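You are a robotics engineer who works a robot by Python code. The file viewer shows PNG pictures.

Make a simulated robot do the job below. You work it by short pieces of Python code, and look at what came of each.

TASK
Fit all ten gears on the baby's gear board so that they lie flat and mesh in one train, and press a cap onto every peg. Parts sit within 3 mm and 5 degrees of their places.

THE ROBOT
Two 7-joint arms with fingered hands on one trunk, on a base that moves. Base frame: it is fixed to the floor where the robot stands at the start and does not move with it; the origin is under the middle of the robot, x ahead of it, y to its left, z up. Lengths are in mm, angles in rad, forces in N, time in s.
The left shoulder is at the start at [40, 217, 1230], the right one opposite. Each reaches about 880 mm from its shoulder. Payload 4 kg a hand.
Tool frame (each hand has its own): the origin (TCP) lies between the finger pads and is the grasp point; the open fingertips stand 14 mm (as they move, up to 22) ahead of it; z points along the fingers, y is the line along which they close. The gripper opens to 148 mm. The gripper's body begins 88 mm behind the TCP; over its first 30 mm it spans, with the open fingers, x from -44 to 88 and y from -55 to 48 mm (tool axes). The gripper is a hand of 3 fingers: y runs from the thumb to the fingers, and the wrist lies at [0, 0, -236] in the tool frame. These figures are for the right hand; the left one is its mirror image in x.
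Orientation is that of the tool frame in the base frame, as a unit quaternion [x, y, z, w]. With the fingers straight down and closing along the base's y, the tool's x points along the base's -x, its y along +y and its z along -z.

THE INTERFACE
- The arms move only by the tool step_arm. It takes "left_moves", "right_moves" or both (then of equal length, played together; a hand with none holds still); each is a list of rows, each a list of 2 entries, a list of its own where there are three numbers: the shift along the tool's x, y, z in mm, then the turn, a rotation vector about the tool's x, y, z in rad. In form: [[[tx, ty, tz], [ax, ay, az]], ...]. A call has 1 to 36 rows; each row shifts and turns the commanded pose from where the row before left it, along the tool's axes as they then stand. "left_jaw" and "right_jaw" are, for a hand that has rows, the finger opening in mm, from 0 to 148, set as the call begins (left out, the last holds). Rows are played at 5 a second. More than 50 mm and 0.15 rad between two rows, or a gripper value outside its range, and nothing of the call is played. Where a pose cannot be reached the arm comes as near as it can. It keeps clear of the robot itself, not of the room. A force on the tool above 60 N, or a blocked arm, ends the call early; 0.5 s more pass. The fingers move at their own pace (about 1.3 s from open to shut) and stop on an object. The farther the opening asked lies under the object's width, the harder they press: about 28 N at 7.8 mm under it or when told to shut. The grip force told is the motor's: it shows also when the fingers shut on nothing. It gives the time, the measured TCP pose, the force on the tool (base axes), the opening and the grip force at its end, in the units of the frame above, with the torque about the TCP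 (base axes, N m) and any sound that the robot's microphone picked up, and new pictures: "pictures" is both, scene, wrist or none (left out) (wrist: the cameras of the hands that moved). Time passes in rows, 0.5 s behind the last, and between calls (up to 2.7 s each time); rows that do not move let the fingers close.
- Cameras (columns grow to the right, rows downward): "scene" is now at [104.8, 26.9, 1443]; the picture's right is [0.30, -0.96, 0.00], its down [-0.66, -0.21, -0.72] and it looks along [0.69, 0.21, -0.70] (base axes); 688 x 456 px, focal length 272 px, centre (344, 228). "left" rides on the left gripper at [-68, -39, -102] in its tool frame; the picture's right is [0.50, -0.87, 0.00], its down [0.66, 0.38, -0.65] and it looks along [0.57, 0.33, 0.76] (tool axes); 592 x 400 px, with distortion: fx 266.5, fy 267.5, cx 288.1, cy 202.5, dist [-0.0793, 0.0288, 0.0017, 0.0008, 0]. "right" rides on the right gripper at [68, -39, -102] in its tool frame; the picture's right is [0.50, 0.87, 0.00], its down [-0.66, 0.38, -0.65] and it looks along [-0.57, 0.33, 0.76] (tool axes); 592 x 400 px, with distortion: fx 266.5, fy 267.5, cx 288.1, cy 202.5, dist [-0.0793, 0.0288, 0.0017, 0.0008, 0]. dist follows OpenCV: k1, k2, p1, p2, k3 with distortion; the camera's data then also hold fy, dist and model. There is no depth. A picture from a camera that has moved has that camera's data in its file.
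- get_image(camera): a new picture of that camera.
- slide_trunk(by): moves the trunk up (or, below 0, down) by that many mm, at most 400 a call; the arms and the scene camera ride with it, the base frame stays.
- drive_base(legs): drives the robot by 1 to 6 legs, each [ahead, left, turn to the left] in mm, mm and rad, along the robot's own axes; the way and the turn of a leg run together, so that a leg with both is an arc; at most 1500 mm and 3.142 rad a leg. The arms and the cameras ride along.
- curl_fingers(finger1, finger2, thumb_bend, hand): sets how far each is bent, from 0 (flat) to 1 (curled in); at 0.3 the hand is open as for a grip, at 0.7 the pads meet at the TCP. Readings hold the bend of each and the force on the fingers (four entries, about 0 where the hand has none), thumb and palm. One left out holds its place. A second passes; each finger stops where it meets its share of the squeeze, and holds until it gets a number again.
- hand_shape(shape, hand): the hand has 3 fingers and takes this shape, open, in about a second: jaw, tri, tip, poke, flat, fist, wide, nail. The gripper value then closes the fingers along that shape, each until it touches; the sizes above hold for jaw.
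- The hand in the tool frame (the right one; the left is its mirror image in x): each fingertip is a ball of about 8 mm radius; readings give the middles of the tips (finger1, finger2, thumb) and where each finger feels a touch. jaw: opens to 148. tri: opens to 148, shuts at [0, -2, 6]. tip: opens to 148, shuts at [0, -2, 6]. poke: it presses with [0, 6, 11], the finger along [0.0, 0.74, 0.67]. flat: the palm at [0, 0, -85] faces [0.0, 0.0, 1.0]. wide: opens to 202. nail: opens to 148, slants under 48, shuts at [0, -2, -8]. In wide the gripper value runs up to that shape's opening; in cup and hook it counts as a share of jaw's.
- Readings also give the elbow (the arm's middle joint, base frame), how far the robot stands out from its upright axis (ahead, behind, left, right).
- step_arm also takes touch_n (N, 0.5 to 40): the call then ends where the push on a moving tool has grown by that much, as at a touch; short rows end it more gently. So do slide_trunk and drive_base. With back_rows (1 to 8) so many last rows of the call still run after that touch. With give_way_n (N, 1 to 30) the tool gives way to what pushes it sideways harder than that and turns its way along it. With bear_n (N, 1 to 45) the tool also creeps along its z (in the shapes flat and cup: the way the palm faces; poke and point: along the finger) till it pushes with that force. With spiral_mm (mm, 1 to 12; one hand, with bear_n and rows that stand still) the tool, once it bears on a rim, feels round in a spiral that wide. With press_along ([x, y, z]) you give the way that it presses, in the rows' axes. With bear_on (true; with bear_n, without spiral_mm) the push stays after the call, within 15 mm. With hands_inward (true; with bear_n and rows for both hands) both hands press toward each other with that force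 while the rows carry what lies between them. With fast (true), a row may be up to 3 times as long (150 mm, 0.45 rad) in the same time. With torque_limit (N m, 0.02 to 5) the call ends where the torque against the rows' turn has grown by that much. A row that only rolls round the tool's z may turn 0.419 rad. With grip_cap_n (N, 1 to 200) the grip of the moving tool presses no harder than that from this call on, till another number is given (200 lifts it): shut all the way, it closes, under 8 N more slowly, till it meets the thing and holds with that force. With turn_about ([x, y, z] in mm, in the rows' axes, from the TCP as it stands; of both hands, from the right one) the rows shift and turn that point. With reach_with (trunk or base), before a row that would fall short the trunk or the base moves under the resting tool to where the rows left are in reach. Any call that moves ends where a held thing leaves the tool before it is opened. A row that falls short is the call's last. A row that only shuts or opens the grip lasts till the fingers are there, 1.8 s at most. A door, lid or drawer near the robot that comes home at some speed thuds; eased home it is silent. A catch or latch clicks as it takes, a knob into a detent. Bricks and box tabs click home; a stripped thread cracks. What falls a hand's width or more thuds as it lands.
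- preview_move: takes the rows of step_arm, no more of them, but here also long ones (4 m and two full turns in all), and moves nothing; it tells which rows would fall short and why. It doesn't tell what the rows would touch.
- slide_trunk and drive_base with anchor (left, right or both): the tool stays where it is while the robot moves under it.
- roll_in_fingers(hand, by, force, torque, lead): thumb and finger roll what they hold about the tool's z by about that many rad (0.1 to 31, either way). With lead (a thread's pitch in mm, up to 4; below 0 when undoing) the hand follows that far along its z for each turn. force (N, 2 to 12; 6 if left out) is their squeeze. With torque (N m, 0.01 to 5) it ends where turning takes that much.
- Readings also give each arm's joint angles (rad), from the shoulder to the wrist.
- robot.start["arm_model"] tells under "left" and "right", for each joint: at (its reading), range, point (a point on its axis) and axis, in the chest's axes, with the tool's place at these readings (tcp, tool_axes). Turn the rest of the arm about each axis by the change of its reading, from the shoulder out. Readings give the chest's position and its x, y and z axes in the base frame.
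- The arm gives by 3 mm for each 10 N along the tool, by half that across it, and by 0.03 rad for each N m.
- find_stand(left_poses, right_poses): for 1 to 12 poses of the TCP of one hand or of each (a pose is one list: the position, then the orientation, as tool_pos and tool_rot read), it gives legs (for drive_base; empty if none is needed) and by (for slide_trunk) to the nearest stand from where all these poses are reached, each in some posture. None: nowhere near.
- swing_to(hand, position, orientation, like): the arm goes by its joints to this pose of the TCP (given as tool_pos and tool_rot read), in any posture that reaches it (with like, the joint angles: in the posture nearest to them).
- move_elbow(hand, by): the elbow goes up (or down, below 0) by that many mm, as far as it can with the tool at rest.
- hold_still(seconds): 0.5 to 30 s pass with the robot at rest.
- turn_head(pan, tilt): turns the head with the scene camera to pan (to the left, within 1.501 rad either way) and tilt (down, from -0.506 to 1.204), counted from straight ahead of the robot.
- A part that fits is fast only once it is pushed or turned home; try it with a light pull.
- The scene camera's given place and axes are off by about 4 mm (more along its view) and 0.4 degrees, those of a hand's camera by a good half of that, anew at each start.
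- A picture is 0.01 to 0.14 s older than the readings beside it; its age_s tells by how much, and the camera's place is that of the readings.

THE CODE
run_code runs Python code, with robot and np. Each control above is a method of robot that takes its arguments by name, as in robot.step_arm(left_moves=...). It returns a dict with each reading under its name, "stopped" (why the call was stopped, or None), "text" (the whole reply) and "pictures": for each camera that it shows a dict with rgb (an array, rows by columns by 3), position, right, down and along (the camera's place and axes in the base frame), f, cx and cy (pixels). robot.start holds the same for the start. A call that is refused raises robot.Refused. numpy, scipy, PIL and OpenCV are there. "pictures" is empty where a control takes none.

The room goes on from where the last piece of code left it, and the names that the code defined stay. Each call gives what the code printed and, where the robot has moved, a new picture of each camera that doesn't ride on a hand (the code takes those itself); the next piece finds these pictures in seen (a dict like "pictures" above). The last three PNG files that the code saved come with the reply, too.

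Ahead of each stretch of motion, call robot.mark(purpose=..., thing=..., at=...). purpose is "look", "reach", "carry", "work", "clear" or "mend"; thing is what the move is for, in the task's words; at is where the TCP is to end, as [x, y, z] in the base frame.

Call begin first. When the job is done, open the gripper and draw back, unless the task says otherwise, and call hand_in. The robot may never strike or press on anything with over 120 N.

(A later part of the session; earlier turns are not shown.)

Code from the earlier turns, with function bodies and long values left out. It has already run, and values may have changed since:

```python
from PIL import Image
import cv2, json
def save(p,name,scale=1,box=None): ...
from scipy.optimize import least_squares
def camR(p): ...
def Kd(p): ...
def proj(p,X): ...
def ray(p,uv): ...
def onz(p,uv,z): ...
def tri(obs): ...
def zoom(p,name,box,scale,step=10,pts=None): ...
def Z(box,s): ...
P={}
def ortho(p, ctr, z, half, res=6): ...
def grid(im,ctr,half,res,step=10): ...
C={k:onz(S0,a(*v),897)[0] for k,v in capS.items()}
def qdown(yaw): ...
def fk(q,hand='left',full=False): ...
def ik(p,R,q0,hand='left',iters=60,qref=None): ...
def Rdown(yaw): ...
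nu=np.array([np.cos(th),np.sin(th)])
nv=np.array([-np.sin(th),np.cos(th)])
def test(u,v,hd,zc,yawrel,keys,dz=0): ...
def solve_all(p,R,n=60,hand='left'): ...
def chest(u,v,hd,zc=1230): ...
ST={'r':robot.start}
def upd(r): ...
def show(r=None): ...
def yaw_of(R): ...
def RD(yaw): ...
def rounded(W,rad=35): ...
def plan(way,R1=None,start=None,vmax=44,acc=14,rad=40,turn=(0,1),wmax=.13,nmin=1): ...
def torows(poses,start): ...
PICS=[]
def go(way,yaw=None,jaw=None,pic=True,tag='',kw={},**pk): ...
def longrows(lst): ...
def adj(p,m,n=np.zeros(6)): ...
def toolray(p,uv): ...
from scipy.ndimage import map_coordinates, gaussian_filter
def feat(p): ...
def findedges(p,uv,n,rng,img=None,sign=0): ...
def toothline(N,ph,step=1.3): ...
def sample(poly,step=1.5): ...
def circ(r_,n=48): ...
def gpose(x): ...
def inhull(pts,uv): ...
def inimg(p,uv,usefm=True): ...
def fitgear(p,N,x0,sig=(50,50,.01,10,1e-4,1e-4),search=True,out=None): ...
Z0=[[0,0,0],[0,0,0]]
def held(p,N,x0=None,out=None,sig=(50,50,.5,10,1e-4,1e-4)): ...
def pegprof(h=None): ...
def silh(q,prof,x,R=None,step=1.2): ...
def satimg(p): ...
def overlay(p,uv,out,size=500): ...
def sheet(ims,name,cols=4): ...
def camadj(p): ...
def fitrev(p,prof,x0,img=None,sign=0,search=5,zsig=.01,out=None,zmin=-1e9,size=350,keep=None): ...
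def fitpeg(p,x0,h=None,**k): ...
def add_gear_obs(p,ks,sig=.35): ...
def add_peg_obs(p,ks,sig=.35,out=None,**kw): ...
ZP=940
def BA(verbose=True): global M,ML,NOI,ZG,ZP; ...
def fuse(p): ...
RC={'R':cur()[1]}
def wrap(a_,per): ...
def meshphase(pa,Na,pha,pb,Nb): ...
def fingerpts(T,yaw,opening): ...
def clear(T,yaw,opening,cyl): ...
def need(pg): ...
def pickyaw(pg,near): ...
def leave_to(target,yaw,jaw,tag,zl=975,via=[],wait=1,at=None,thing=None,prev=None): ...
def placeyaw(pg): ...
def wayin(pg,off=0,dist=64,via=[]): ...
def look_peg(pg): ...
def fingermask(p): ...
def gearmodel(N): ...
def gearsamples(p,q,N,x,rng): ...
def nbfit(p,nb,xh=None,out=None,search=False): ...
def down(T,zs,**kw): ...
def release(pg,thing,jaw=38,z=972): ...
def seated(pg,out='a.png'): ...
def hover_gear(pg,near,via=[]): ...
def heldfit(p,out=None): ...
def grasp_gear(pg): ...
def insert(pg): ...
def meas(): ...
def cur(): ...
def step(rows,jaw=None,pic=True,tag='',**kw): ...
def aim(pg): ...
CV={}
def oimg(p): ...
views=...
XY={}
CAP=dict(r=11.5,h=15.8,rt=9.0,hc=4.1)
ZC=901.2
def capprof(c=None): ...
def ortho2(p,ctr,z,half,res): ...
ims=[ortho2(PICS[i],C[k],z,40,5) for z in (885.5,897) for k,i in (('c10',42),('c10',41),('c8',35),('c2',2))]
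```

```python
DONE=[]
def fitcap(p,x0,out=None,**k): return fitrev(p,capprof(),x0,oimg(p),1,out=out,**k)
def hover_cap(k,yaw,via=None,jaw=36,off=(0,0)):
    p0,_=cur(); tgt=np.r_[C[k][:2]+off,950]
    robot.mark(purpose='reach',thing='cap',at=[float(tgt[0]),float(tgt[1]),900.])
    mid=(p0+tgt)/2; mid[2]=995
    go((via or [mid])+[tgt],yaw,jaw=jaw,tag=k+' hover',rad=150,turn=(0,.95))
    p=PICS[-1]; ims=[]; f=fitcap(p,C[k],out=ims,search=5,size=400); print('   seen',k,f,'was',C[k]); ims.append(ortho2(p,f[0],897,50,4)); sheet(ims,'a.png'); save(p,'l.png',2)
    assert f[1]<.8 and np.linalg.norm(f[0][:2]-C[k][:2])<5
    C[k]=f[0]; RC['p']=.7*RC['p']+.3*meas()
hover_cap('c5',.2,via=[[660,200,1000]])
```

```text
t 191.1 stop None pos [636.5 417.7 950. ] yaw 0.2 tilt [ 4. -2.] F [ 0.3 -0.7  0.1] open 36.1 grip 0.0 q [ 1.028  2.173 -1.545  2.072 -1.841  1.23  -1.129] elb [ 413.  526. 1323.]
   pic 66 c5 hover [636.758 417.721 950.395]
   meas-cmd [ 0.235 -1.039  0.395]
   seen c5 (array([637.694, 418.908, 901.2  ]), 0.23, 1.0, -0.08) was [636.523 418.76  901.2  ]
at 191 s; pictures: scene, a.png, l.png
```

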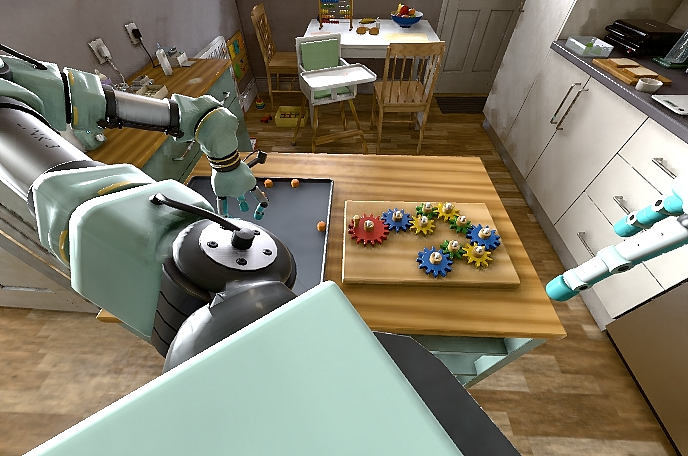

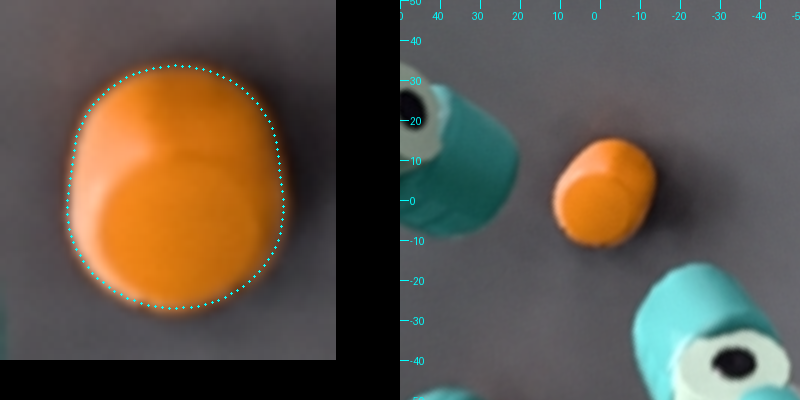

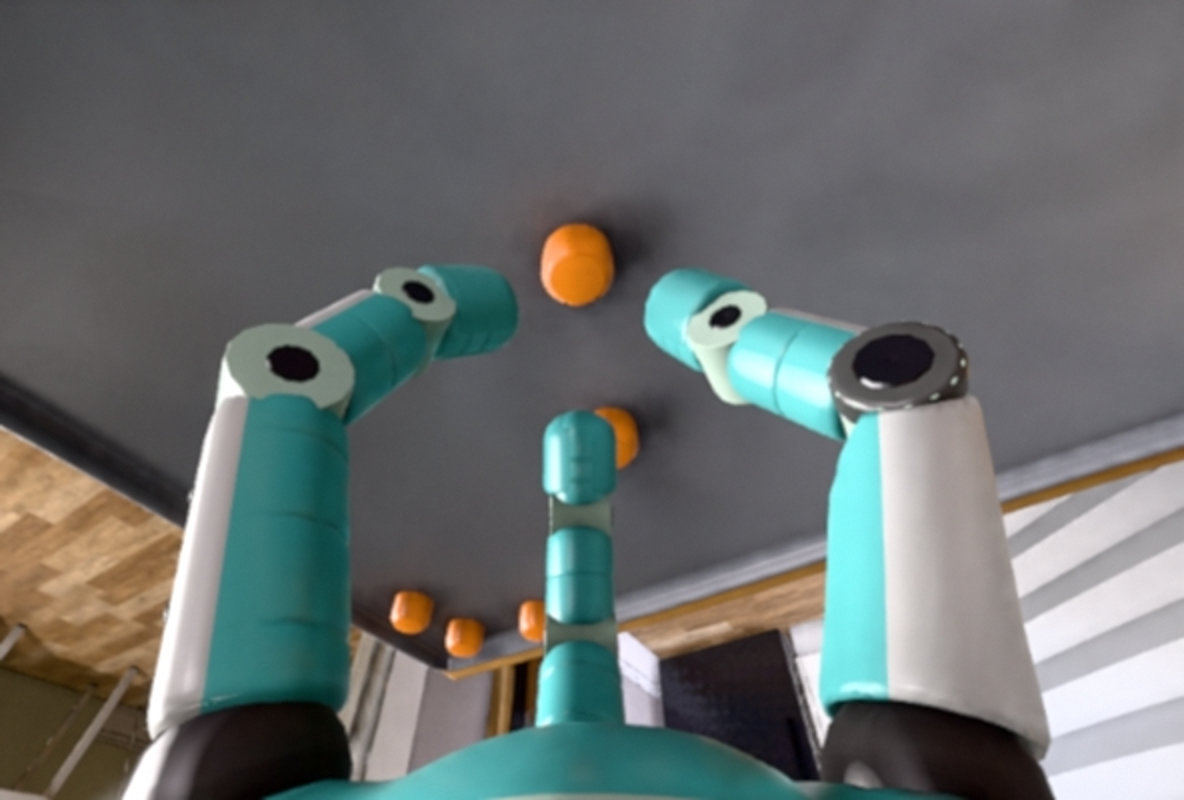

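```python
k='c5'; T=C[k][:2]-RD(.2).apply([.6,.6,0])[:2]
r=go([[*T,925],[*T,900.0]],.2,tag=k+' low',vmax=20,acc=7,rad=15,pic=False)
print(r['left_finger forces'],r['left_fingertips'])
```

```text
t 192.4 stop None pos [635.3 419.3 902.1] yaw 0.2 tilt [-2.  4.] F [ 0.4  0.3 -0.2] open 36.1 grip 0.0 q [ 1.079  2.094 -1.716  2.033 -1.911  1.114 -1.044] elb [ 429.  528. 1302.]
   meas-cmd [-3.101  0.861  2.1  ]
[0.0, 0.1, 0.0, 0.0, 0.0, 0.1] [[-23.0, 13.0, 6.4], [22.2, 13.6, 5.6], [-0.3, -26.0, 5.7]]
at 192 s; pictures: scene
```

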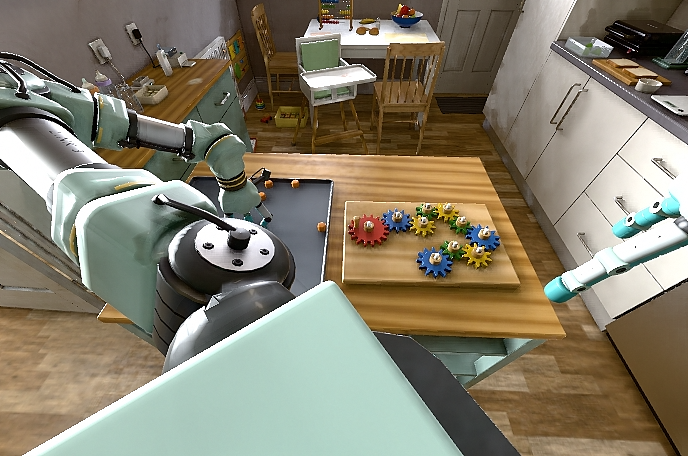

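```python
RC['p']=meas(); p0,R0_=cur()
poses=[(np.r_[p0[:2]+.85*(T-p0[:2]),z],R0_) for z in (901.3,900.3,899.3,898.3,897.5)]
r=step(torows(poses,(p0,R0_)),touch_n=2,tag=k+' touch'); print(r['left_finger forces'],r['left_fingertips'])
print(fitcap(PICS[-1],C[k],search=2,out='a.png'))
```

```text
t 193.6 stop stopped in row 4 (left hand): the force on the tool changed by as much as was asked; the commanded pose now lies on the row's line, as far along as the tool got pos [638.9 420.  899.2] yaw 0.202 tilt [-1.  8.] F [-0.5 -0.4  0. ] open 36.5 grip 0.0 q [ 1.075  2.086 -1.71   2.026 -1.911  1.117 -1.04 ] elb [ 436.  525. 1303.]
   pic 67 c5 touch [638.684 419.769 899.893]
   meas-cmd [0.748 1.201 2.393]
[0.0, 0.1, 0.1, 0.0, 0.1, 0.1] [[-23.0, 13.0, 6.4], [22.2, 13.6, 5.6], [-0.3, -26.0, 5.7]]
(array([636.91 , 419.866, 901.2  ]), 0.24, 0.97, -0.0)
at 194 s; pictures: scene, a.png
```

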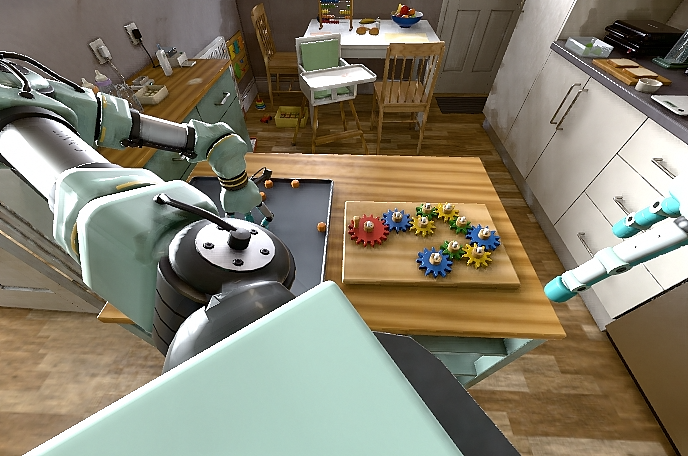

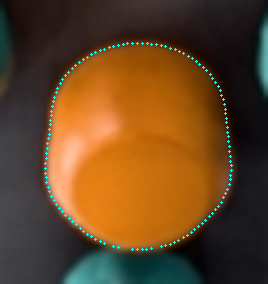

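```python
r=step([Z0]*4,jaw=0,grip_cap_n=28,tag=k+' grip'); print(r['left_finger forces'],r['left_fingertips'])
p=PICS[-1]; ims=[]
f=fitcap(p,np.r_[p['tp'][:2],ZC],search=3,out=ims,size=600); print(f,p['tR'].inv().apply(f[0]-p['tp'])); sheet(ims,'a.png'); save(p,'l.png',2)
```

```text
t 195.3 stop None pos [638.8 420.5 898.9] yaw 0.202 tilt [-1.  8.] F [-0.4 -0.3  0. ] open 20.0 grip 19.6 q [ 1.075  2.086 -1.712  2.025 -1.909  1.114 -1.042] elb [ 436.  525. 1303.]
   pic 68 c5 grip [638.483 419.965 899.255]
   meas-cmd [-0.202  0.196 -0.637]
[18.3, 18.5, 0.0, 0.0, 18.3, 0.0] [[-12.0, 6.6, 4.7], [16.1, 10.0, 4.5], [0.3, -15.8, 5.0]]
(array([635.604, 419.807, 901.2  ]), 0.13, 0.46, 0.35) [ 2.851  0.437 -1.942]
at 195 s; pictures: scene, a.png, l.png
```

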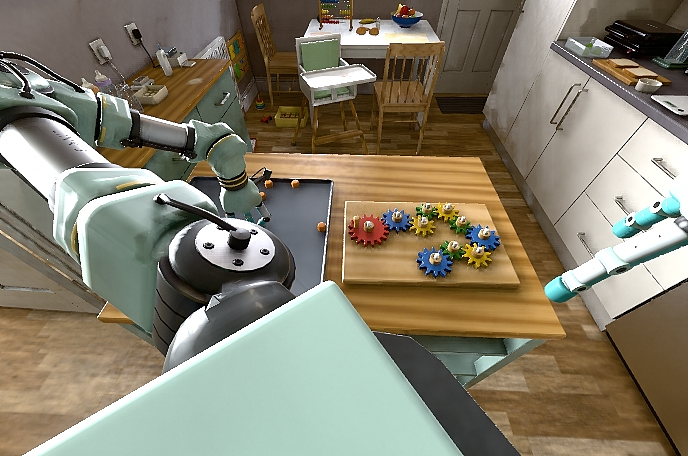

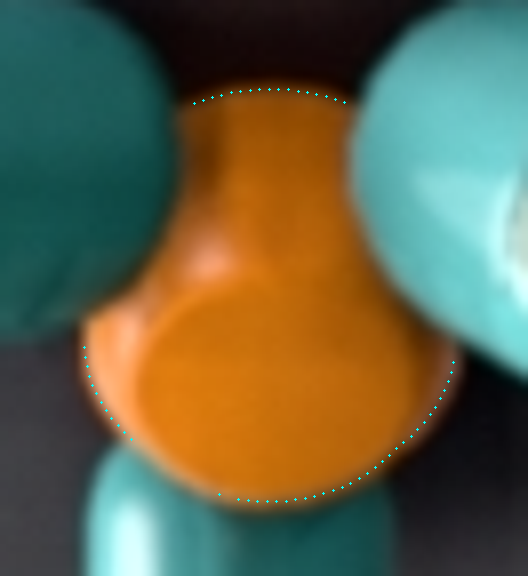

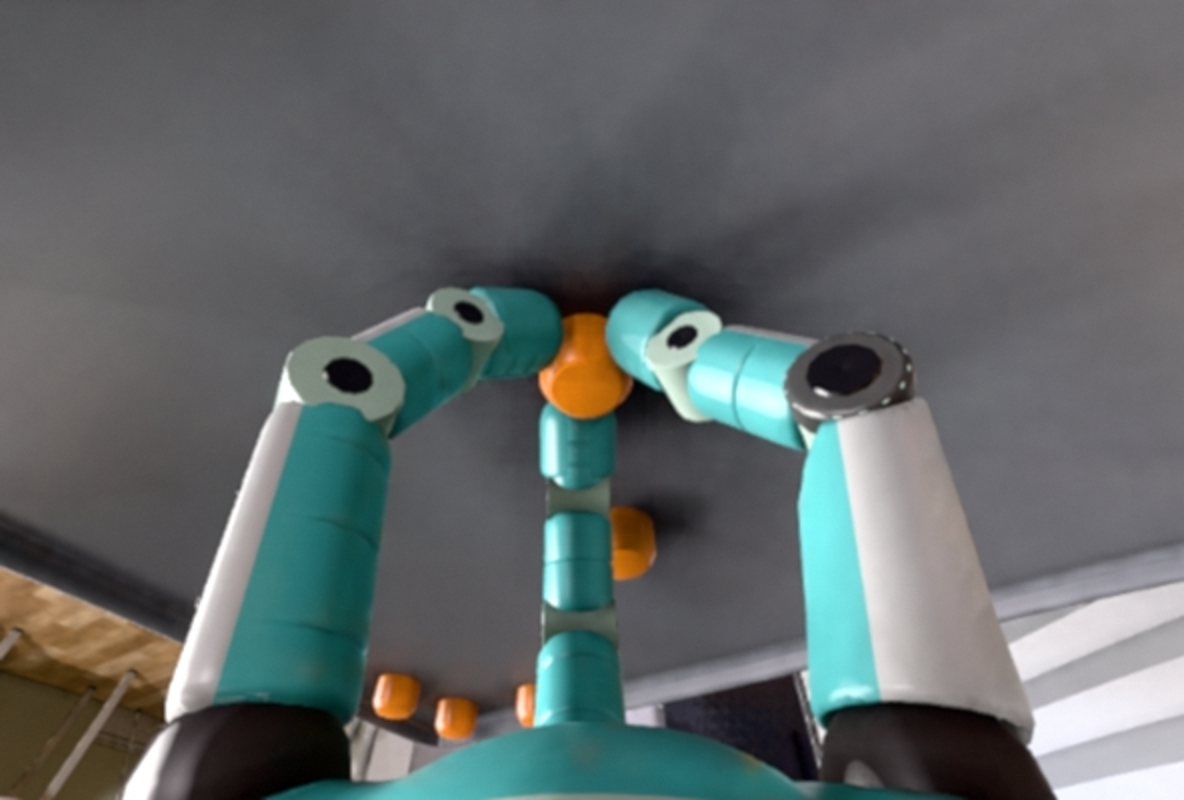

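```python
def circum(t):
    t=np.array(t)[:,:2]; A=2*(t[1:]-t[0]); b_=(t[1:]**2).sum(1)-(t[0]**2).sum(); return np.linalg.solve(A,b_)
HC={}
def heldcap(p,out=None):
    cc=circum(p['tips']); x0=p['tp']+p['tR'].apply(np.r_[cc,HC['lz']])
    f=fitcap(p,x0,search=1.5,out=out,size=400); loc=p['tR'].inv().apply(f[0]-p['tp'])
    print('   cap in tool',loc,f[1:],'tips',cc,'tipz',p['tips'][:,2].mean().round(1)); HC['loc']=loc; HC['cc']=cc; return loc
def fittip(p,pg,out=None,search=2.5):
    return fitrev(p,pegprof(13),np.r_[P[pg][:2],ZP],satimg(p),1,search=search,out=out,zmin=-9,size=400)
def carry_cap(pg,yaw,via=[]):
    p0,_=cur(); T=P[pg][:2]-RD(yaw).apply(HC['loc'])[:2]
    robot.mark(purpose='carry',thing='cap',at=[float(T[0]),float(T[1]),940.])
    go([[p0[0],p0[1],985]]+via+[[*T,1003],[*T,988]],yaw,tag=pg+' capover',turn=(.1,.9),rad=60)
    p=PICS[-1]; ims=[]; heldcap(p,ims); f=fittip(p,pg,ims); print('   peg',pg,f,'was',P[pg]); sheet(ims,'a.png'); save(p,'l.png',2); HC['pegseen']=f[0]; HC['yaw']=yaw
HC['lz']=p['tp'][2]-ZC; heldcap(p)
carry_cap('j',0.)
```

```text
cap in tool [ 2.851  0.437 -1.943] (0.13, 0.46, 0.35) tips [3.021 0.271] tipz 4.7
t 198.2 stop None pos [712.2 118.3 987. ] yaw 0.004 tilt [-2. -0.] F [-0.3  0.1 -0.5] open 20.4 grip 28.1 q [ 0.99   1.333 -0.899  2.08  -2.374  2.131 -0.909] elb [ 626.  385. 1183.]
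   pic 69 j capover [712.03  118.62  986.557]
   meas-cmd [ 2.249 -1.846 -1.443]
   cap in tool [ 3.28   0.306 -1.946] (0.45, 0.5, 0.06) tips [3.706 0.051] tipz 5.2
   peg j (array([707.114, 120.493, 938.87 ]), 0.21, 0.55, 0.73) was [706.93  120.904 938.87 ]
at 198 s; pictures: scene, a.png, l.png
```

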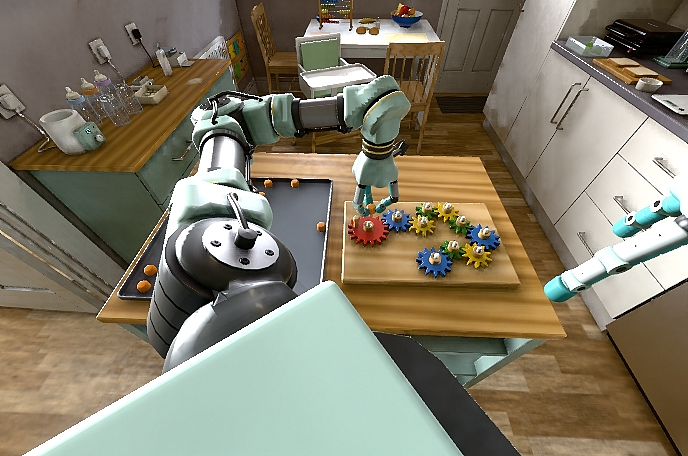

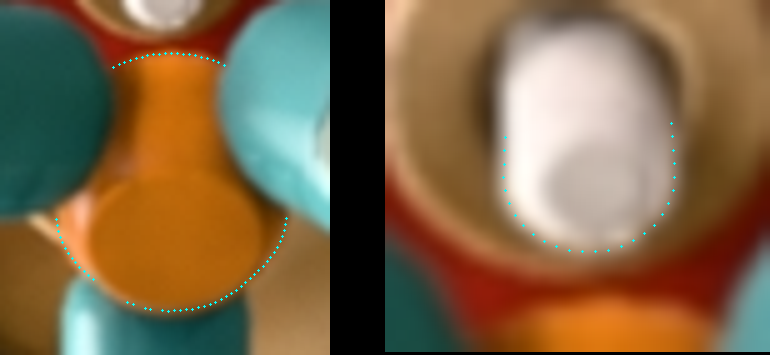

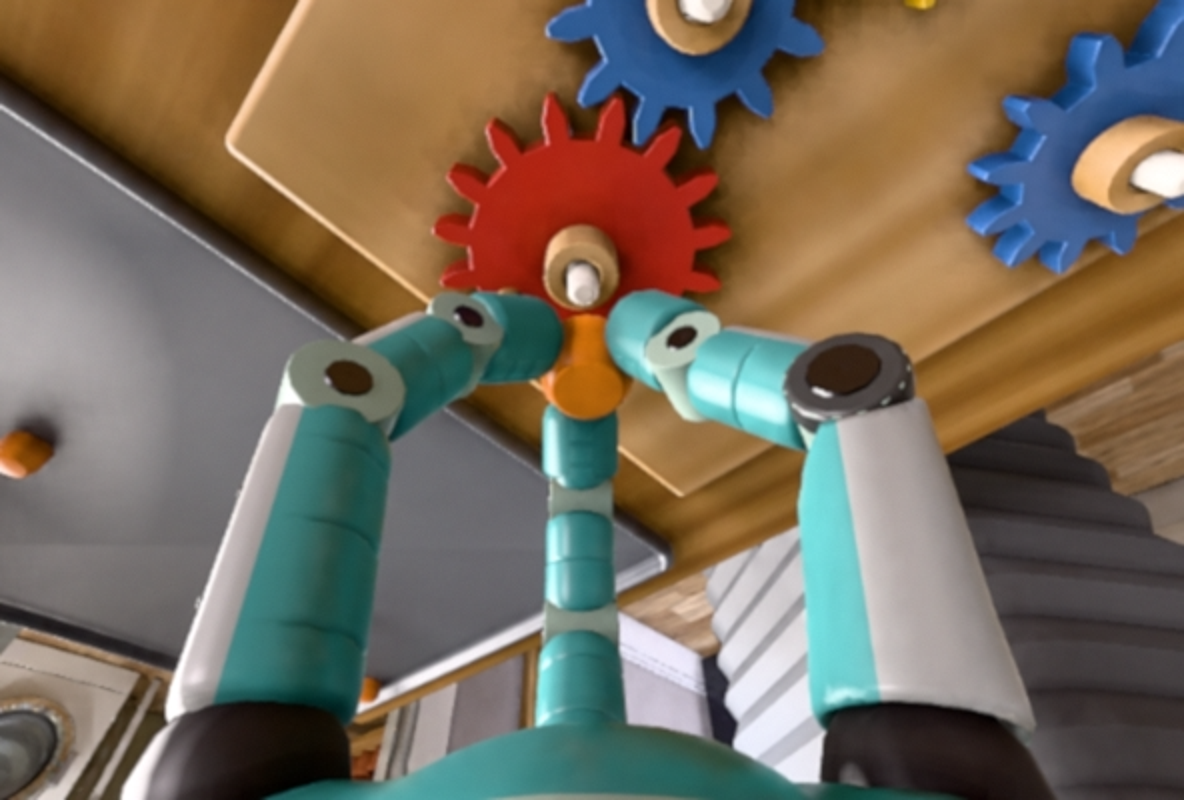

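```python
def capaim(pg):
    pk=.4*HC['pegseen'][:2]+.6*P[pg][:2]; loc=np.r_[.7*HC['loc'][:2]+.3*HC['cc'],0]
    return pk-RD(HC['yaw']).apply(loc)[:2]
T=capaim('j'); print(T); RC['p']=.7*RC['p']+.3*meas()
r=go([[*T,972],[*T,956]],0.,tag='j capnear',vmax=16,acc=7,rad=12)
print(T-meas()[:2])
```

```text
[710.411 120.51 ]
t 199.5 stop None pos [709.5 120.4 956.3] yaw 0.004 tilt [0. 0.] F [ 0.1 -0.2  0.1] open 20.4 grip 27.9 q [ 0.901  1.337 -0.904  2.082 -2.368  2.019 -0.855] elb [ 622.  390. 1180.]
   pic 70 j capnear [709.992 119.848 957.007]
   meas-cmd [-0.419 -0.662  1.007]
[0.419 0.662]
at 199 s; pictures: scene
```

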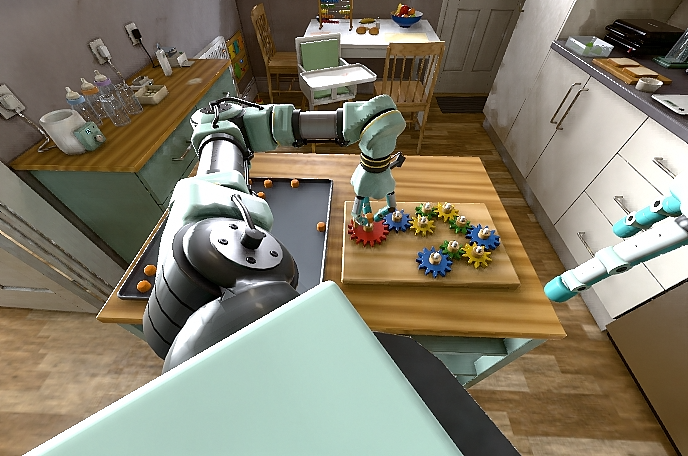

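```python
RC['p']=.5*RC['p']+.5*meas()
robot.mark(purpose='work',thing='cap',at=[float(T[0]),float(T[1]),940.])
r=down(T,np.arange(954.5,937,-2),touch_n=7,tag='j captouch'); print(r['left_torque'],r['left_finger forces'])
ims=[]; heldcap(PICS[-1],ims); sheet(ims,'a.png'); save(PICS[-1],'l.png',2)
```

```text
t 201.9 stop None pos [710.4 121.4 942.1] yaw 0.004 tilt [ 0. -2.] F [-0.6 -2.4  4.7] open 20.8 grip 28.0 q [ 0.855  1.335 -0.908  2.073 -2.367  1.96  -0.831] elb [ 626.  389. 1173.]
   pic 71 j captouch [710.653 121.099 941.847]
   meas-cmd [0.332 0.949 1.937]
[0.01, 0.03, -0.03] [22.8, 27.6, 0.0, 0.0, 28.8, 0.0]
   cap in tool [ 3.467  0.468 -1.947] (0.36, 0.49, 0.32) tips [ 2.416 -0.15 ] tipz 5.4
at 202 s; pictures: scene, a.png, l.png
```

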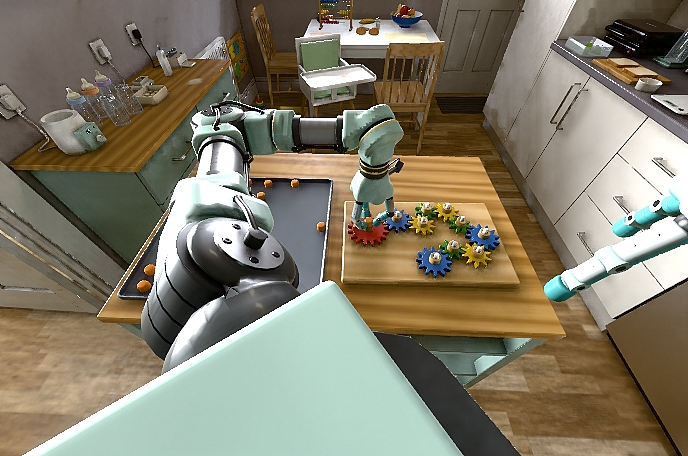

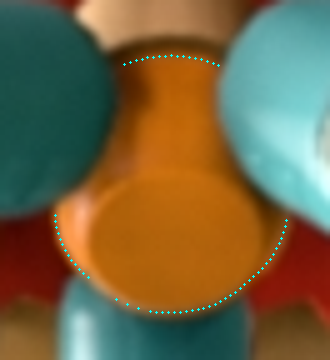

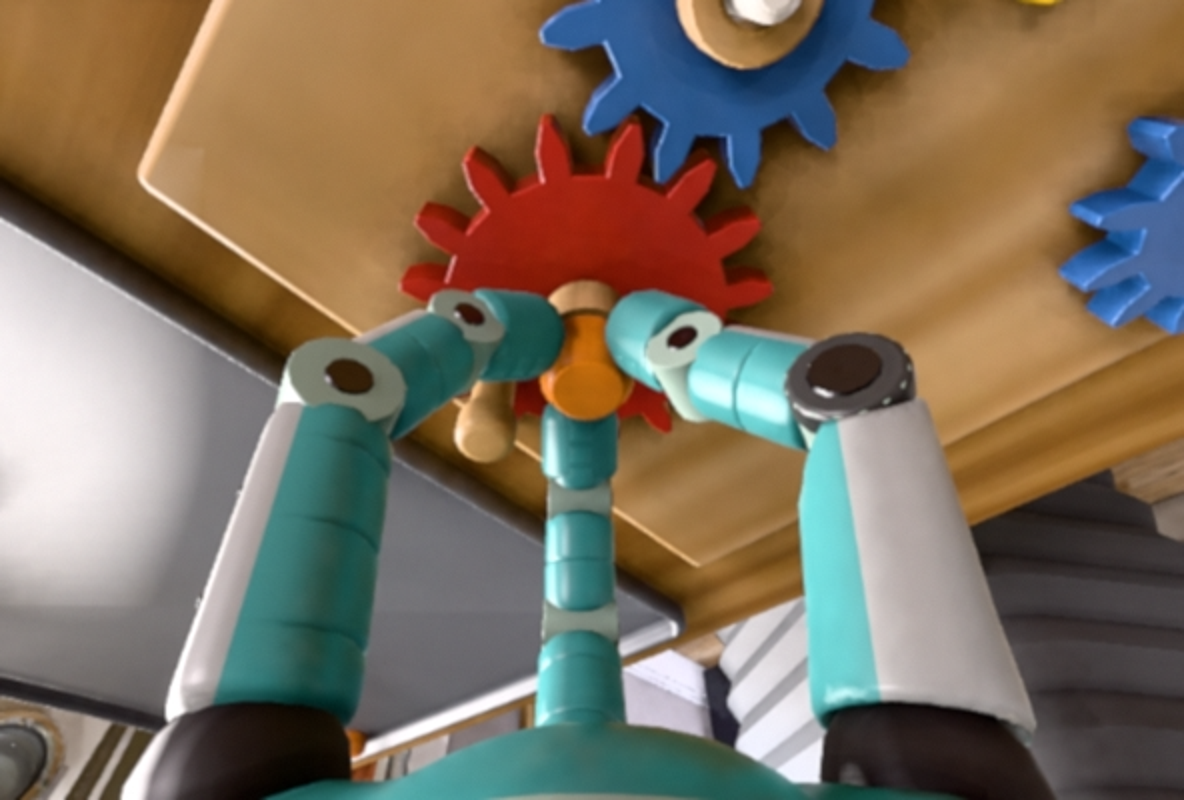

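```python
p0,_=cur(); T2=p0[:2]+[0,-.4]
r=down(T2,list(p0[2]-np.arange(1.5,9.1,1.5))+[p0[2]-9]*2,touch_n=26,tag='j cappress'); print(r['left_torque'],r['left_finger forces'],r['left_fingertips'])
ims=[]; heldcap(PICS[-1],ims); sheet(ims,'a.png'); save(PICS[-1],'l.png',2)
```

```text
t 203.7 stop None pos [710.  118.8 938.9] yaw 0.002 tilt [ 4. -6.] F [-2.8  0.1 19.3] open 21.0 grip 27.9 q [ 0.846  1.333 -0.908  2.07  -2.368  1.946 -0.827] elb [ 624.  389. 1174.]
   >> ['heard: snap']
   pic 72 j cappress [709.977 119.544 938.69 ]
   meas-cmd [-0.113 -0.865  2.819]
[0.02, 0.07, 0.0] [27.1, 31.1, 0.0, 0.0, 29.4, 0.0] [[-11.2, 6.6, 4.0], [15.6, 9.5, 4.7], [0.0, -14.1, 3.7]]
   cap in tool [ 4.504  1.365 -1.955] (0.66, 0.49, 0.41) tips [2.975 0.89 ] tipz 4.1
at 204 s; pictures: scene, a.png, l.png
```

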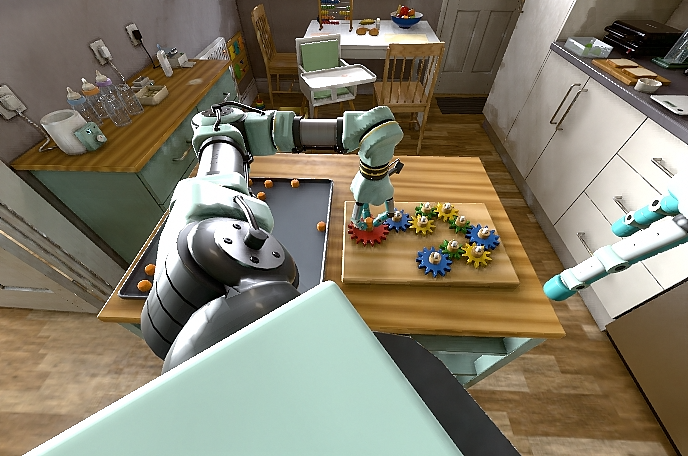

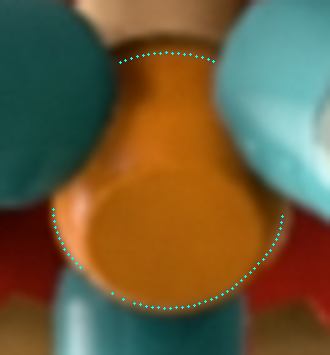

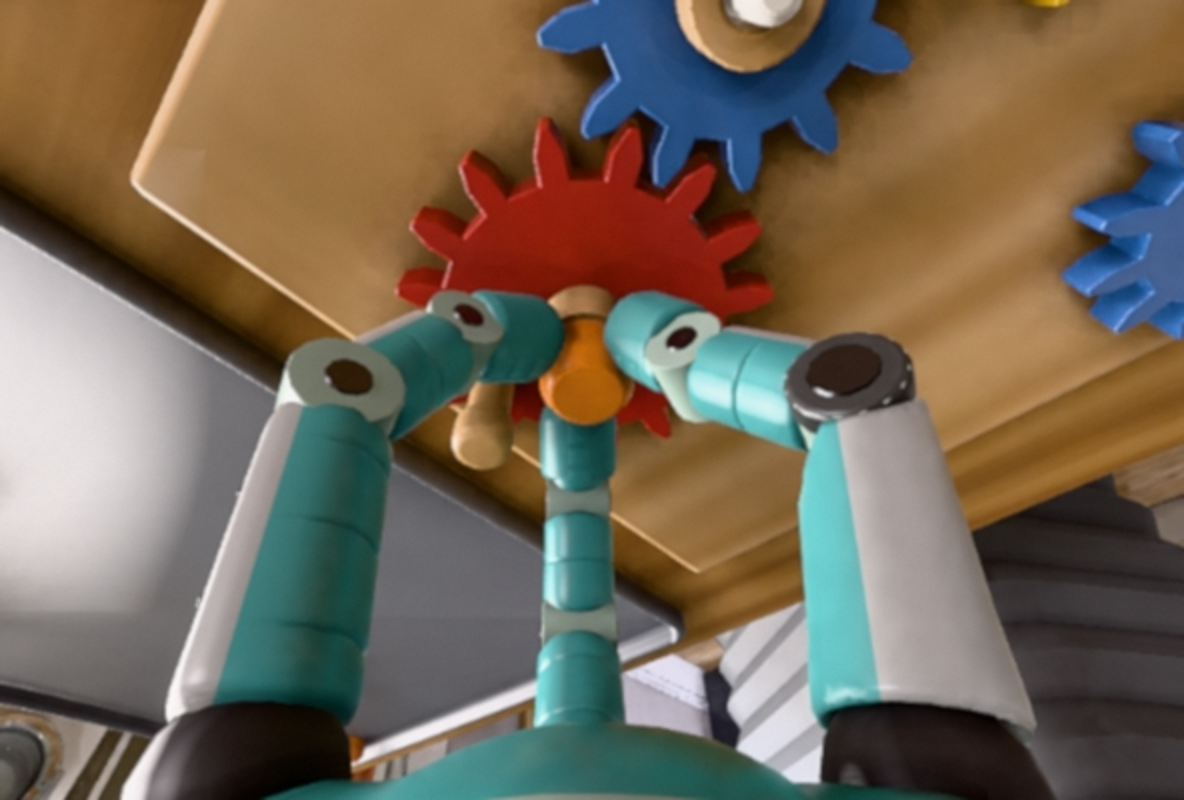

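```python
def up(ds): return [[[0,0,-float(d)],[0,0,0]] for d in ds]
r=step(up([4,4,3,0,0]),tag='j cappull'); print(r['left_fingertips']); print([l for l in r['text'].split('\n') if 'mean' in l])
ims=[]; heldcap(PICS[-1],ims); sheet(ims,'a.png')
```

```text
t 204.8 stop None pos [708.  119.3 940.8] yaw 0.004 tilt [-2. -2.] F [-2.7  0.2 -3.2] open 20.8 grip 27.6 q [ 0.86   1.332 -0.911  2.073 -2.37   1.967 -0.831] elb [ 624.  388. 1173.]
   pic 73 j cappull [708.87  120.008 940.509]
   meas-cmd [-1.193 -0.173 -0.458]
[[-11.2, 6.6, 4.0], [16.0, 10.4, 5.1], [0.0, -14.1, 3.7]]
['left_mean force: [-2.43, -0.28, -2.17]', 'right_mean force: [0.49, -0.15, -0.27]']
   cap in tool [ 3.584  0.621 -1.944] (0.29, 0.44, 0.17) tips [3.429 1.135] tipz 4.3
at 205 s; pictures: scene, a.png
```

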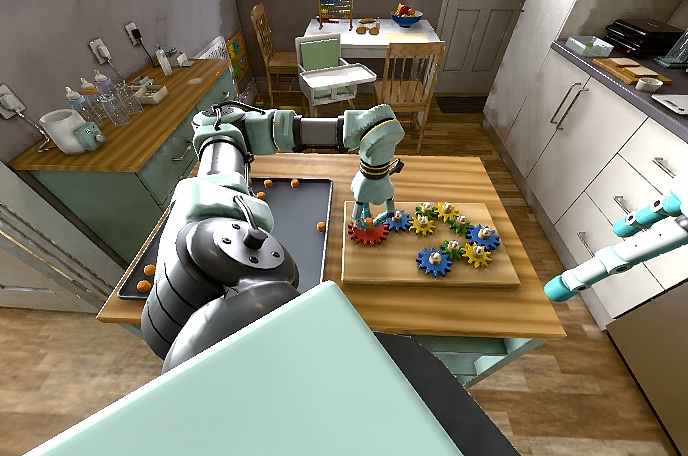

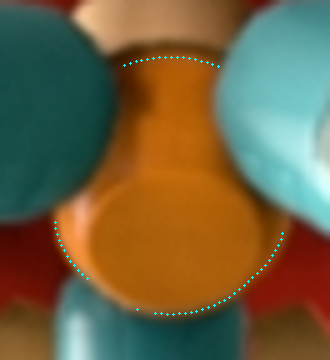

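```python
def capseat(pg,p=None,out='a.png'):
    p=p or PICS[-1]; ims=[]; q=camadj(p)
    f=fitrev(p,capprof(),np.r_[P[pg][:2],942.5],None,0,search=2,out=ims,size=500)
    # height from the view line, taking the peg's axis as known
    v=f[0]-q['position']; t=((P[pg][:2]-q['position'][:2])@v[:2])/(v[:2]@v[:2]); X=q['position']+t*v
    print('   cap on',pg,f,'top z by peg axis',X[2].round(1),'side err',np.linalg.norm(X[:2]-P[pg][:2]).round(1)); sheet(ims,out); save(p,'l.png',2)
release('j','cap',jaw=36,z=980); capseat('j'); DONE.append(('c5','j'))
```

```text
t 207.2 stop None pos [712.1 120.8 980.2] yaw 0.006 tilt [ 0. -2.] F [-0.5  0.   0.2] open 36.5 grip 0.0 q [ 0.967  1.342 -0.902  2.082 -2.365  2.096 -0.897] elb [ 630.  386. 1183.]
   pic 74 j clear [711.694 120.766 980.674]
   meas-cmd [1.584 0.666 0.674]
   cap on j (array([706.229, 120.801, 942.5  ]), 0.5, 1.0, 0.43) top z by peg axis 943.5 side err 0.4
at 207 s; pictures: scene, a.png, l.png
```

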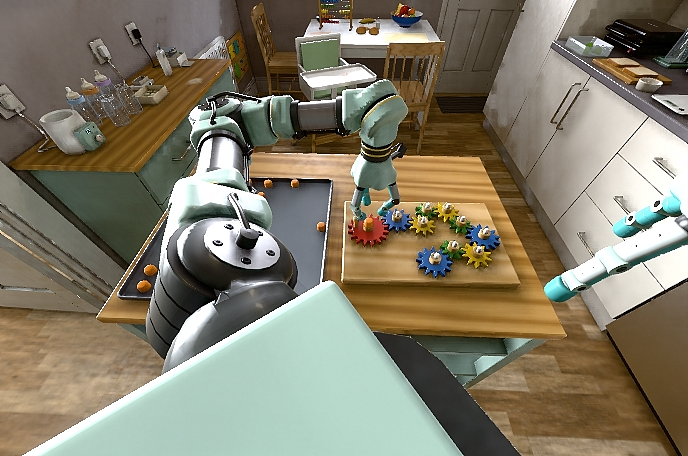

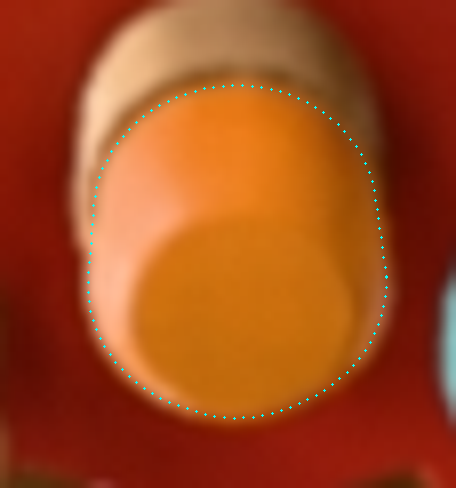

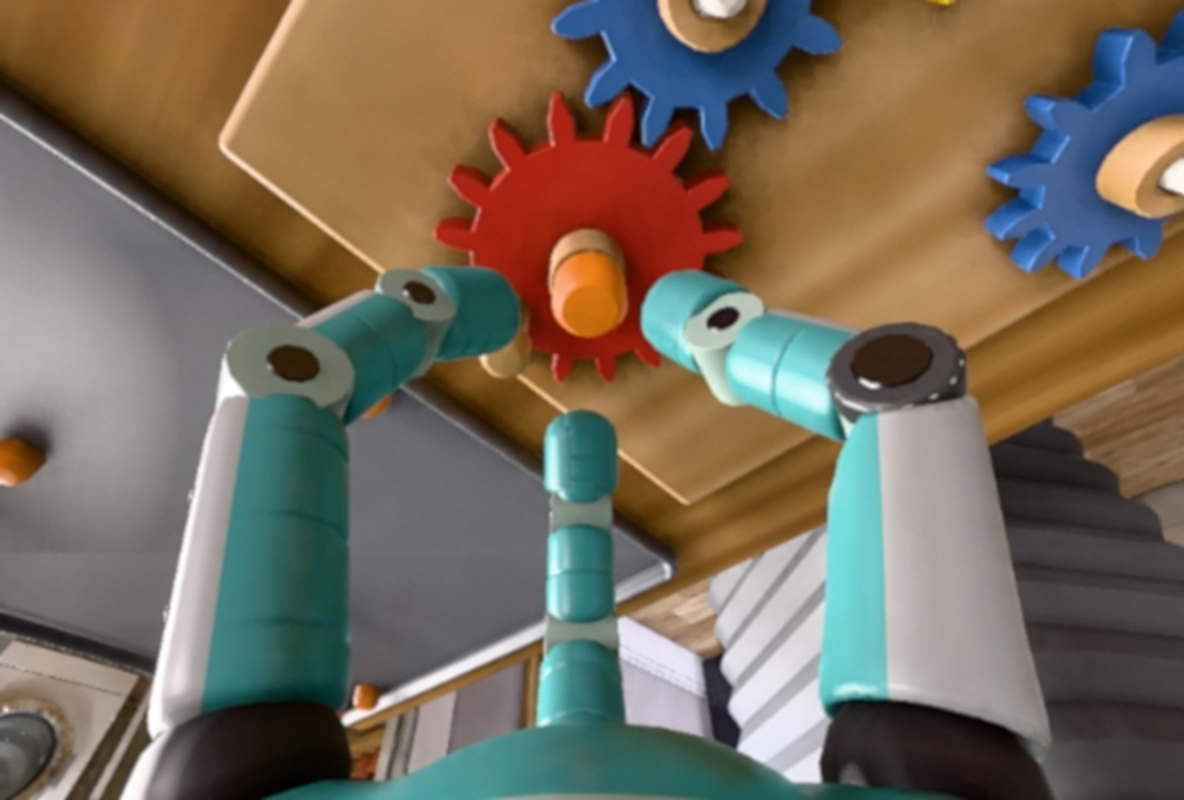

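```python
def hover_cap(k,yaw,via=None,jaw=36,off=(0,0),z=942):
    p0,_=cur(); tgt=np.r_[C[k][:2]+off,z]
    robot.mark(purpose='reach',thing='cap',at=[float(tgt[0]),float(tgt[1]),900.])
    mid=(p0+tgt)/2; mid[2]=995
    d=tgt[:2]-p0[:2]; pre=np.r_[tgt[:2]-12*d/np.linalg.norm(d),z+30]
    go((via or [mid])+[pre,tgt],yaw,jaw=jaw,tag=k+' hover',rad=120,turn=(0,.92))
    p=PICS[-1]; ims=[]; f=fitcap(p,C[k],out=ims,search=5,size=400); print('   seen',k,f,'was',C[k]); ims.append(ortho2(p,f[0],897,50,4)); sheet(ims,'h.png'); save(p,'l.png',2)
    assert f[1]<.8 and np.linalg.norm(f[0][:2]-C[k][:2])<5
    C[k]=f[0]; RC['p']=.6*RC['p']+.4*meas()
def grip_cap(k):
    r=step([Z0]*4,jaw=0,grip_cap_n=28,tag=k+' grip'); p=PICS[-1]; print('   forces',r['left_finger forces'])
    assert 16<r['left_opening']<24 and r['left_grasp_force']>8,'grip'
    HC['lz']=.5*(p['tp'][2]-ZC)+.5*-1.7; ims=[]; heldcap(p,ims); sheet(ims,'g.png')
def pick_cap(k):
    T=C[k][:2]-RC['R'].apply([.3,.3,0])[:2]
    r=down(T,[937,932,927,922,917,912,908,905,903,901.5,900,898.8,897.6,896.6],touch_n=2,tag=k+' touch',pic=False)
    assert r['left_tool_pos'][2]<901.5,'high'
    grip_cap(k)
def near_cap(pg):
    T=capaim(pg); RC['p']=.7*RC['p']+.3*meas(); HC['T']=T
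    assert np.linalg.norm(HC['pegseen'][:2]-P[pg][:2])<2.5 and np.linalg.norm(HC['loc'][:2]-HC['cc'])<2.2,'check aim'
    go([[*T,972],[*T,956.5]],HC['yaw'],tag=pg+' capnear',vmax=16,acc=7,rad=12); e=T-meas()[:2]; print('   xy err',e); return e
hover_cap('c4',.3,via=[[650,280,995]]); pick_cap('c4'); carry_cap('i',-.1,via=[[680,250,1000]]); e=near_cap('i')
```

```text
t 209.9 stop None pos [559.8 431.8 941.7] yaw 0.291 tilt [ 2. -2.] F [-1.  -0.6  0.9] open 36.8 grip 0.0 q [ 1.     2.337 -1.703  2.246 -1.876  1.047 -0.974] elb [ 358.  529. 1354.]
   pic 75 c4 hover [559.621 431.36  941.664]
   meas-cmd [ 1.169  0.542 -0.336]
   seen c4 (array([558.864, 431.117, 901.2  ]), 0.21, 1.0, 0.08) was [558.452 430.818 901.2  ]
t 213.1 stop stopped in row 14 (left hand): the force on the tool changed by as much as was asked; the commanded pose now lies on the row's line, as far along as the tool got pos [559.4 432.3 900.8] yaw 0.299 tilt [-2. -0.] F [-0.9  0.2  0.5] open 36.7 grip 0.1 q [ 1.059  2.257 -1.85   2.208 -1.979  0.976 -0.873] elb [ 378.  534. 1327.]
   meas-cmd [0.161 1.382 4.2  ]
t 215.1 stop None pos [559.1 432.2 901. ] yaw 0.299 tilt [ 0. -2.] F [-0.1  0.1  0.3] open 22.1 grip 28.1 q [ 1.061  2.257 -1.85   2.21  -1.981  0.976 -0.873] elb [ 378.  534. 1327.]
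   pic 76 c4 grip [559.315 431.861 901.067]
   meas-cmd [-0.085 -0.439  0.267]
   forces [24.8, 23.8, 0.0, 0.0, 24.9, 0.1]
   cap in tool [ 0.921 -0.696 -0.916] (0.25, 0.48, 0.4) tips [-0.712 -1.324] tipz 4.9
t 218.7 stop None pos [761.4  56.2 986.5] yaw -0.1 tilt [-4.  2.] F [-0.1 -0.4 -0.2] open 21.7 grip 28.5 q [ 1.129  1.11  -0.984  1.82  -2.529  2.255 -1.152] elb [ 664.  316. 1166.]
   pic 77 i capover [761.487  55.475 987.182]
   meas-cmd [ 0.625 -0.983 -0.818]
   cap in tool [ 0.521 -0.831 -0.912] (0.52, 0.54, 0.12) tips [-0.146 -1.529] tipz 4.5
   peg i (array([760.947,  56.301, 938.87 ]), 0.21, 0.55, 0.78) was [759.877  55.858 938.87 ]
t 220.0 stop None pos [759.4  56.  954. ] yaw -0.102 tilt [0. 2.] F [-0.6 -1.3 -1.6] open 21.7 grip 28.0 q [ 1.04   1.107 -0.967  1.82  -2.524  2.166 -1.107] elb [ 660.  315. 1153.]
   pic 78 i capnear [760.052  56.477 954.861]
   meas-cmd [-0.677 -0.561 -1.639]
   xy err [0.677 0.561]
at 220 s; pictures: scene, g.png, a.png, l.png
```

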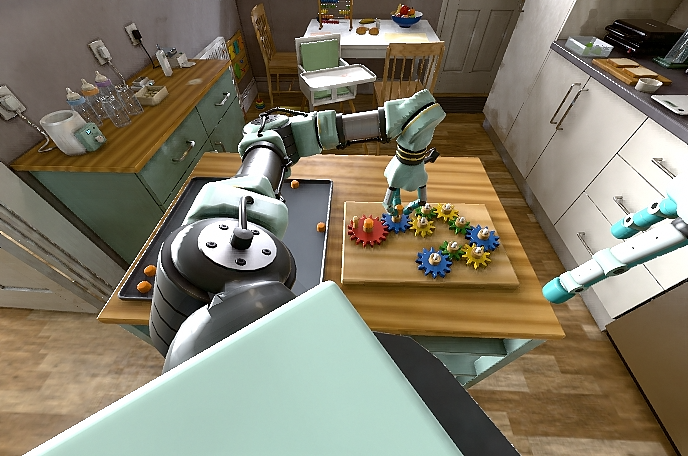

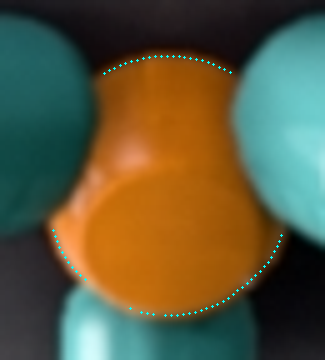

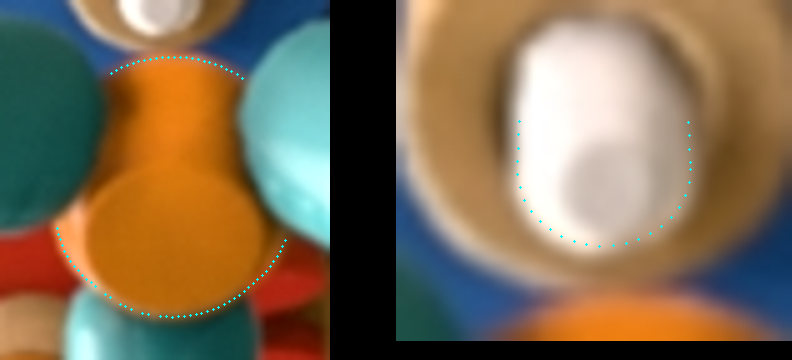

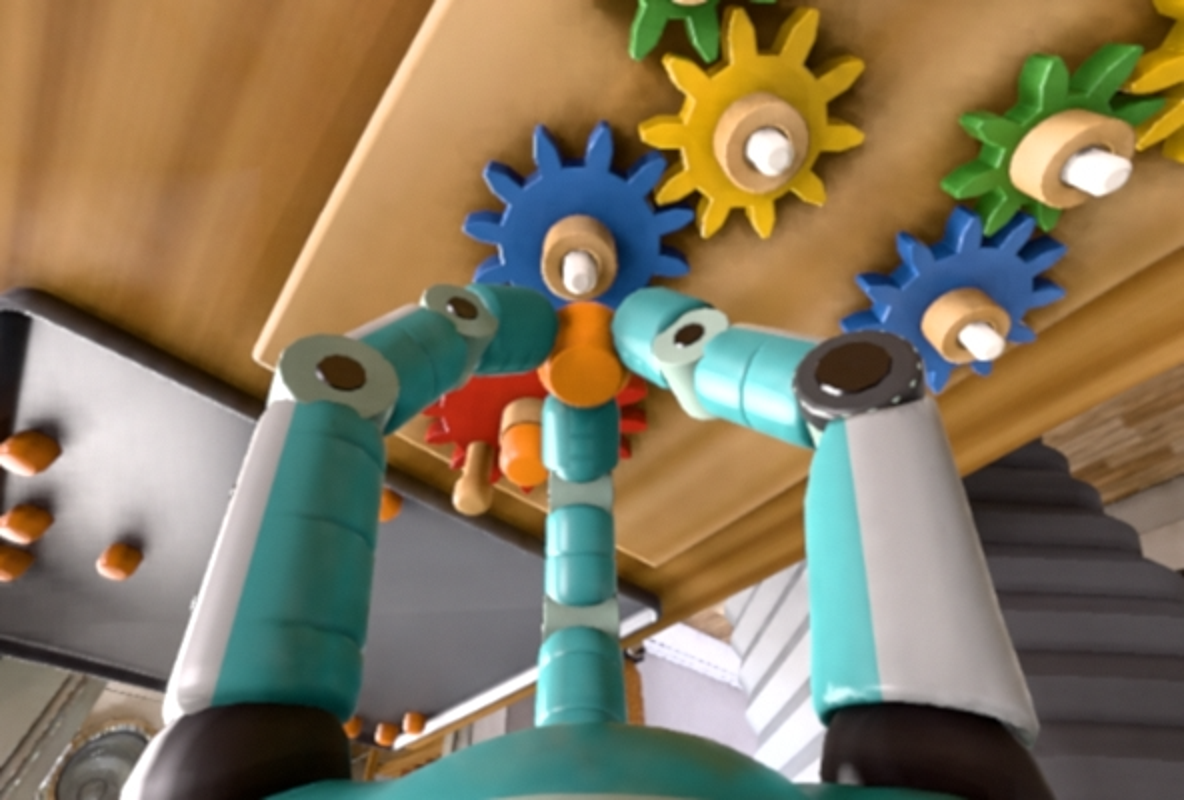

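```python
def press_cap(pg,depth=10.):
    T=HC['T']; RC['p']=.5*RC['p']+.5*meas(); zf=942.6+HC['lz']
    robot.mark(purpose='work',thing='cap',at=[float(T[0]),float(T[1]),float(zf)])
    z0=cur()[0][2]; zs=list(np.linspace(z0,zf+1,6)[1:])+list(np.linspace(zf+1,zf-depth,6)[1:])+[zf-depth]
    r=down(T,zs,touch_n=30,tag=pg+' cappress'); Fz=r['left_contact_force'][2]; snap='snap' in r['text']
    print('   snap',snap,'Fz',Fz,'tipz',np.array(r['left_fingertips'])[:,2].mean().round(1)); return r,snap,Fz
def pull_cap(pg,Fz):
    F=np.array(ST['r']['left_contact_force']); tot=.48*Fz+2.5
    r=step(up([tot*.38,tot*.38,tot*.24,0,0]),tag=pg+' cappull'); print('   pull',r['left_mean force'] if 'left_mean force' in r else '',r['left_contact_force']); return r
r,snap,Fz=press_cap('i')
if snap and r['stopped'] is None: r=pull_cap('i',Fz)
save(PICS[-1],'l.png',2)
```

```text
t 222.4 stop None pos [758.6  56.8 939.8] yaw -0.104 tilt [ 2. -2.] F [-2.   2.7 15.8] open 22.5 grip 27.7 q [ 0.995  1.101 -0.96   1.806 -2.522  2.112 -1.089] elb [ 654.  318. 1145.]
   >> ['heard: snap']
   pic 79 i cappress [759.479  56.9   940.298]
   meas-cmd [-0.95  -0.543  3.875]
   snap True Fz 15.8 tipz 4.3
t 223.5 stop None pos [760.8  56.5 941.2] yaw -0.102 tilt [-2.  4.] F [-0.5  2.  -2. ] open 22.1 grip 27.6 q [ 1.007  1.103 -0.967  1.817 -2.522  2.124 -1.087] elb [ 657.  318. 1148.]
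   pic 80 i cappull [760.134  56.817 941.413]
   meas-cmd [-0.231 -0.36  -0.917]
   pull [-0.49, 1.89, -0.99] [-0.5, 2.0, -2.0]
at 224 s; pictures: scene, l.png
```

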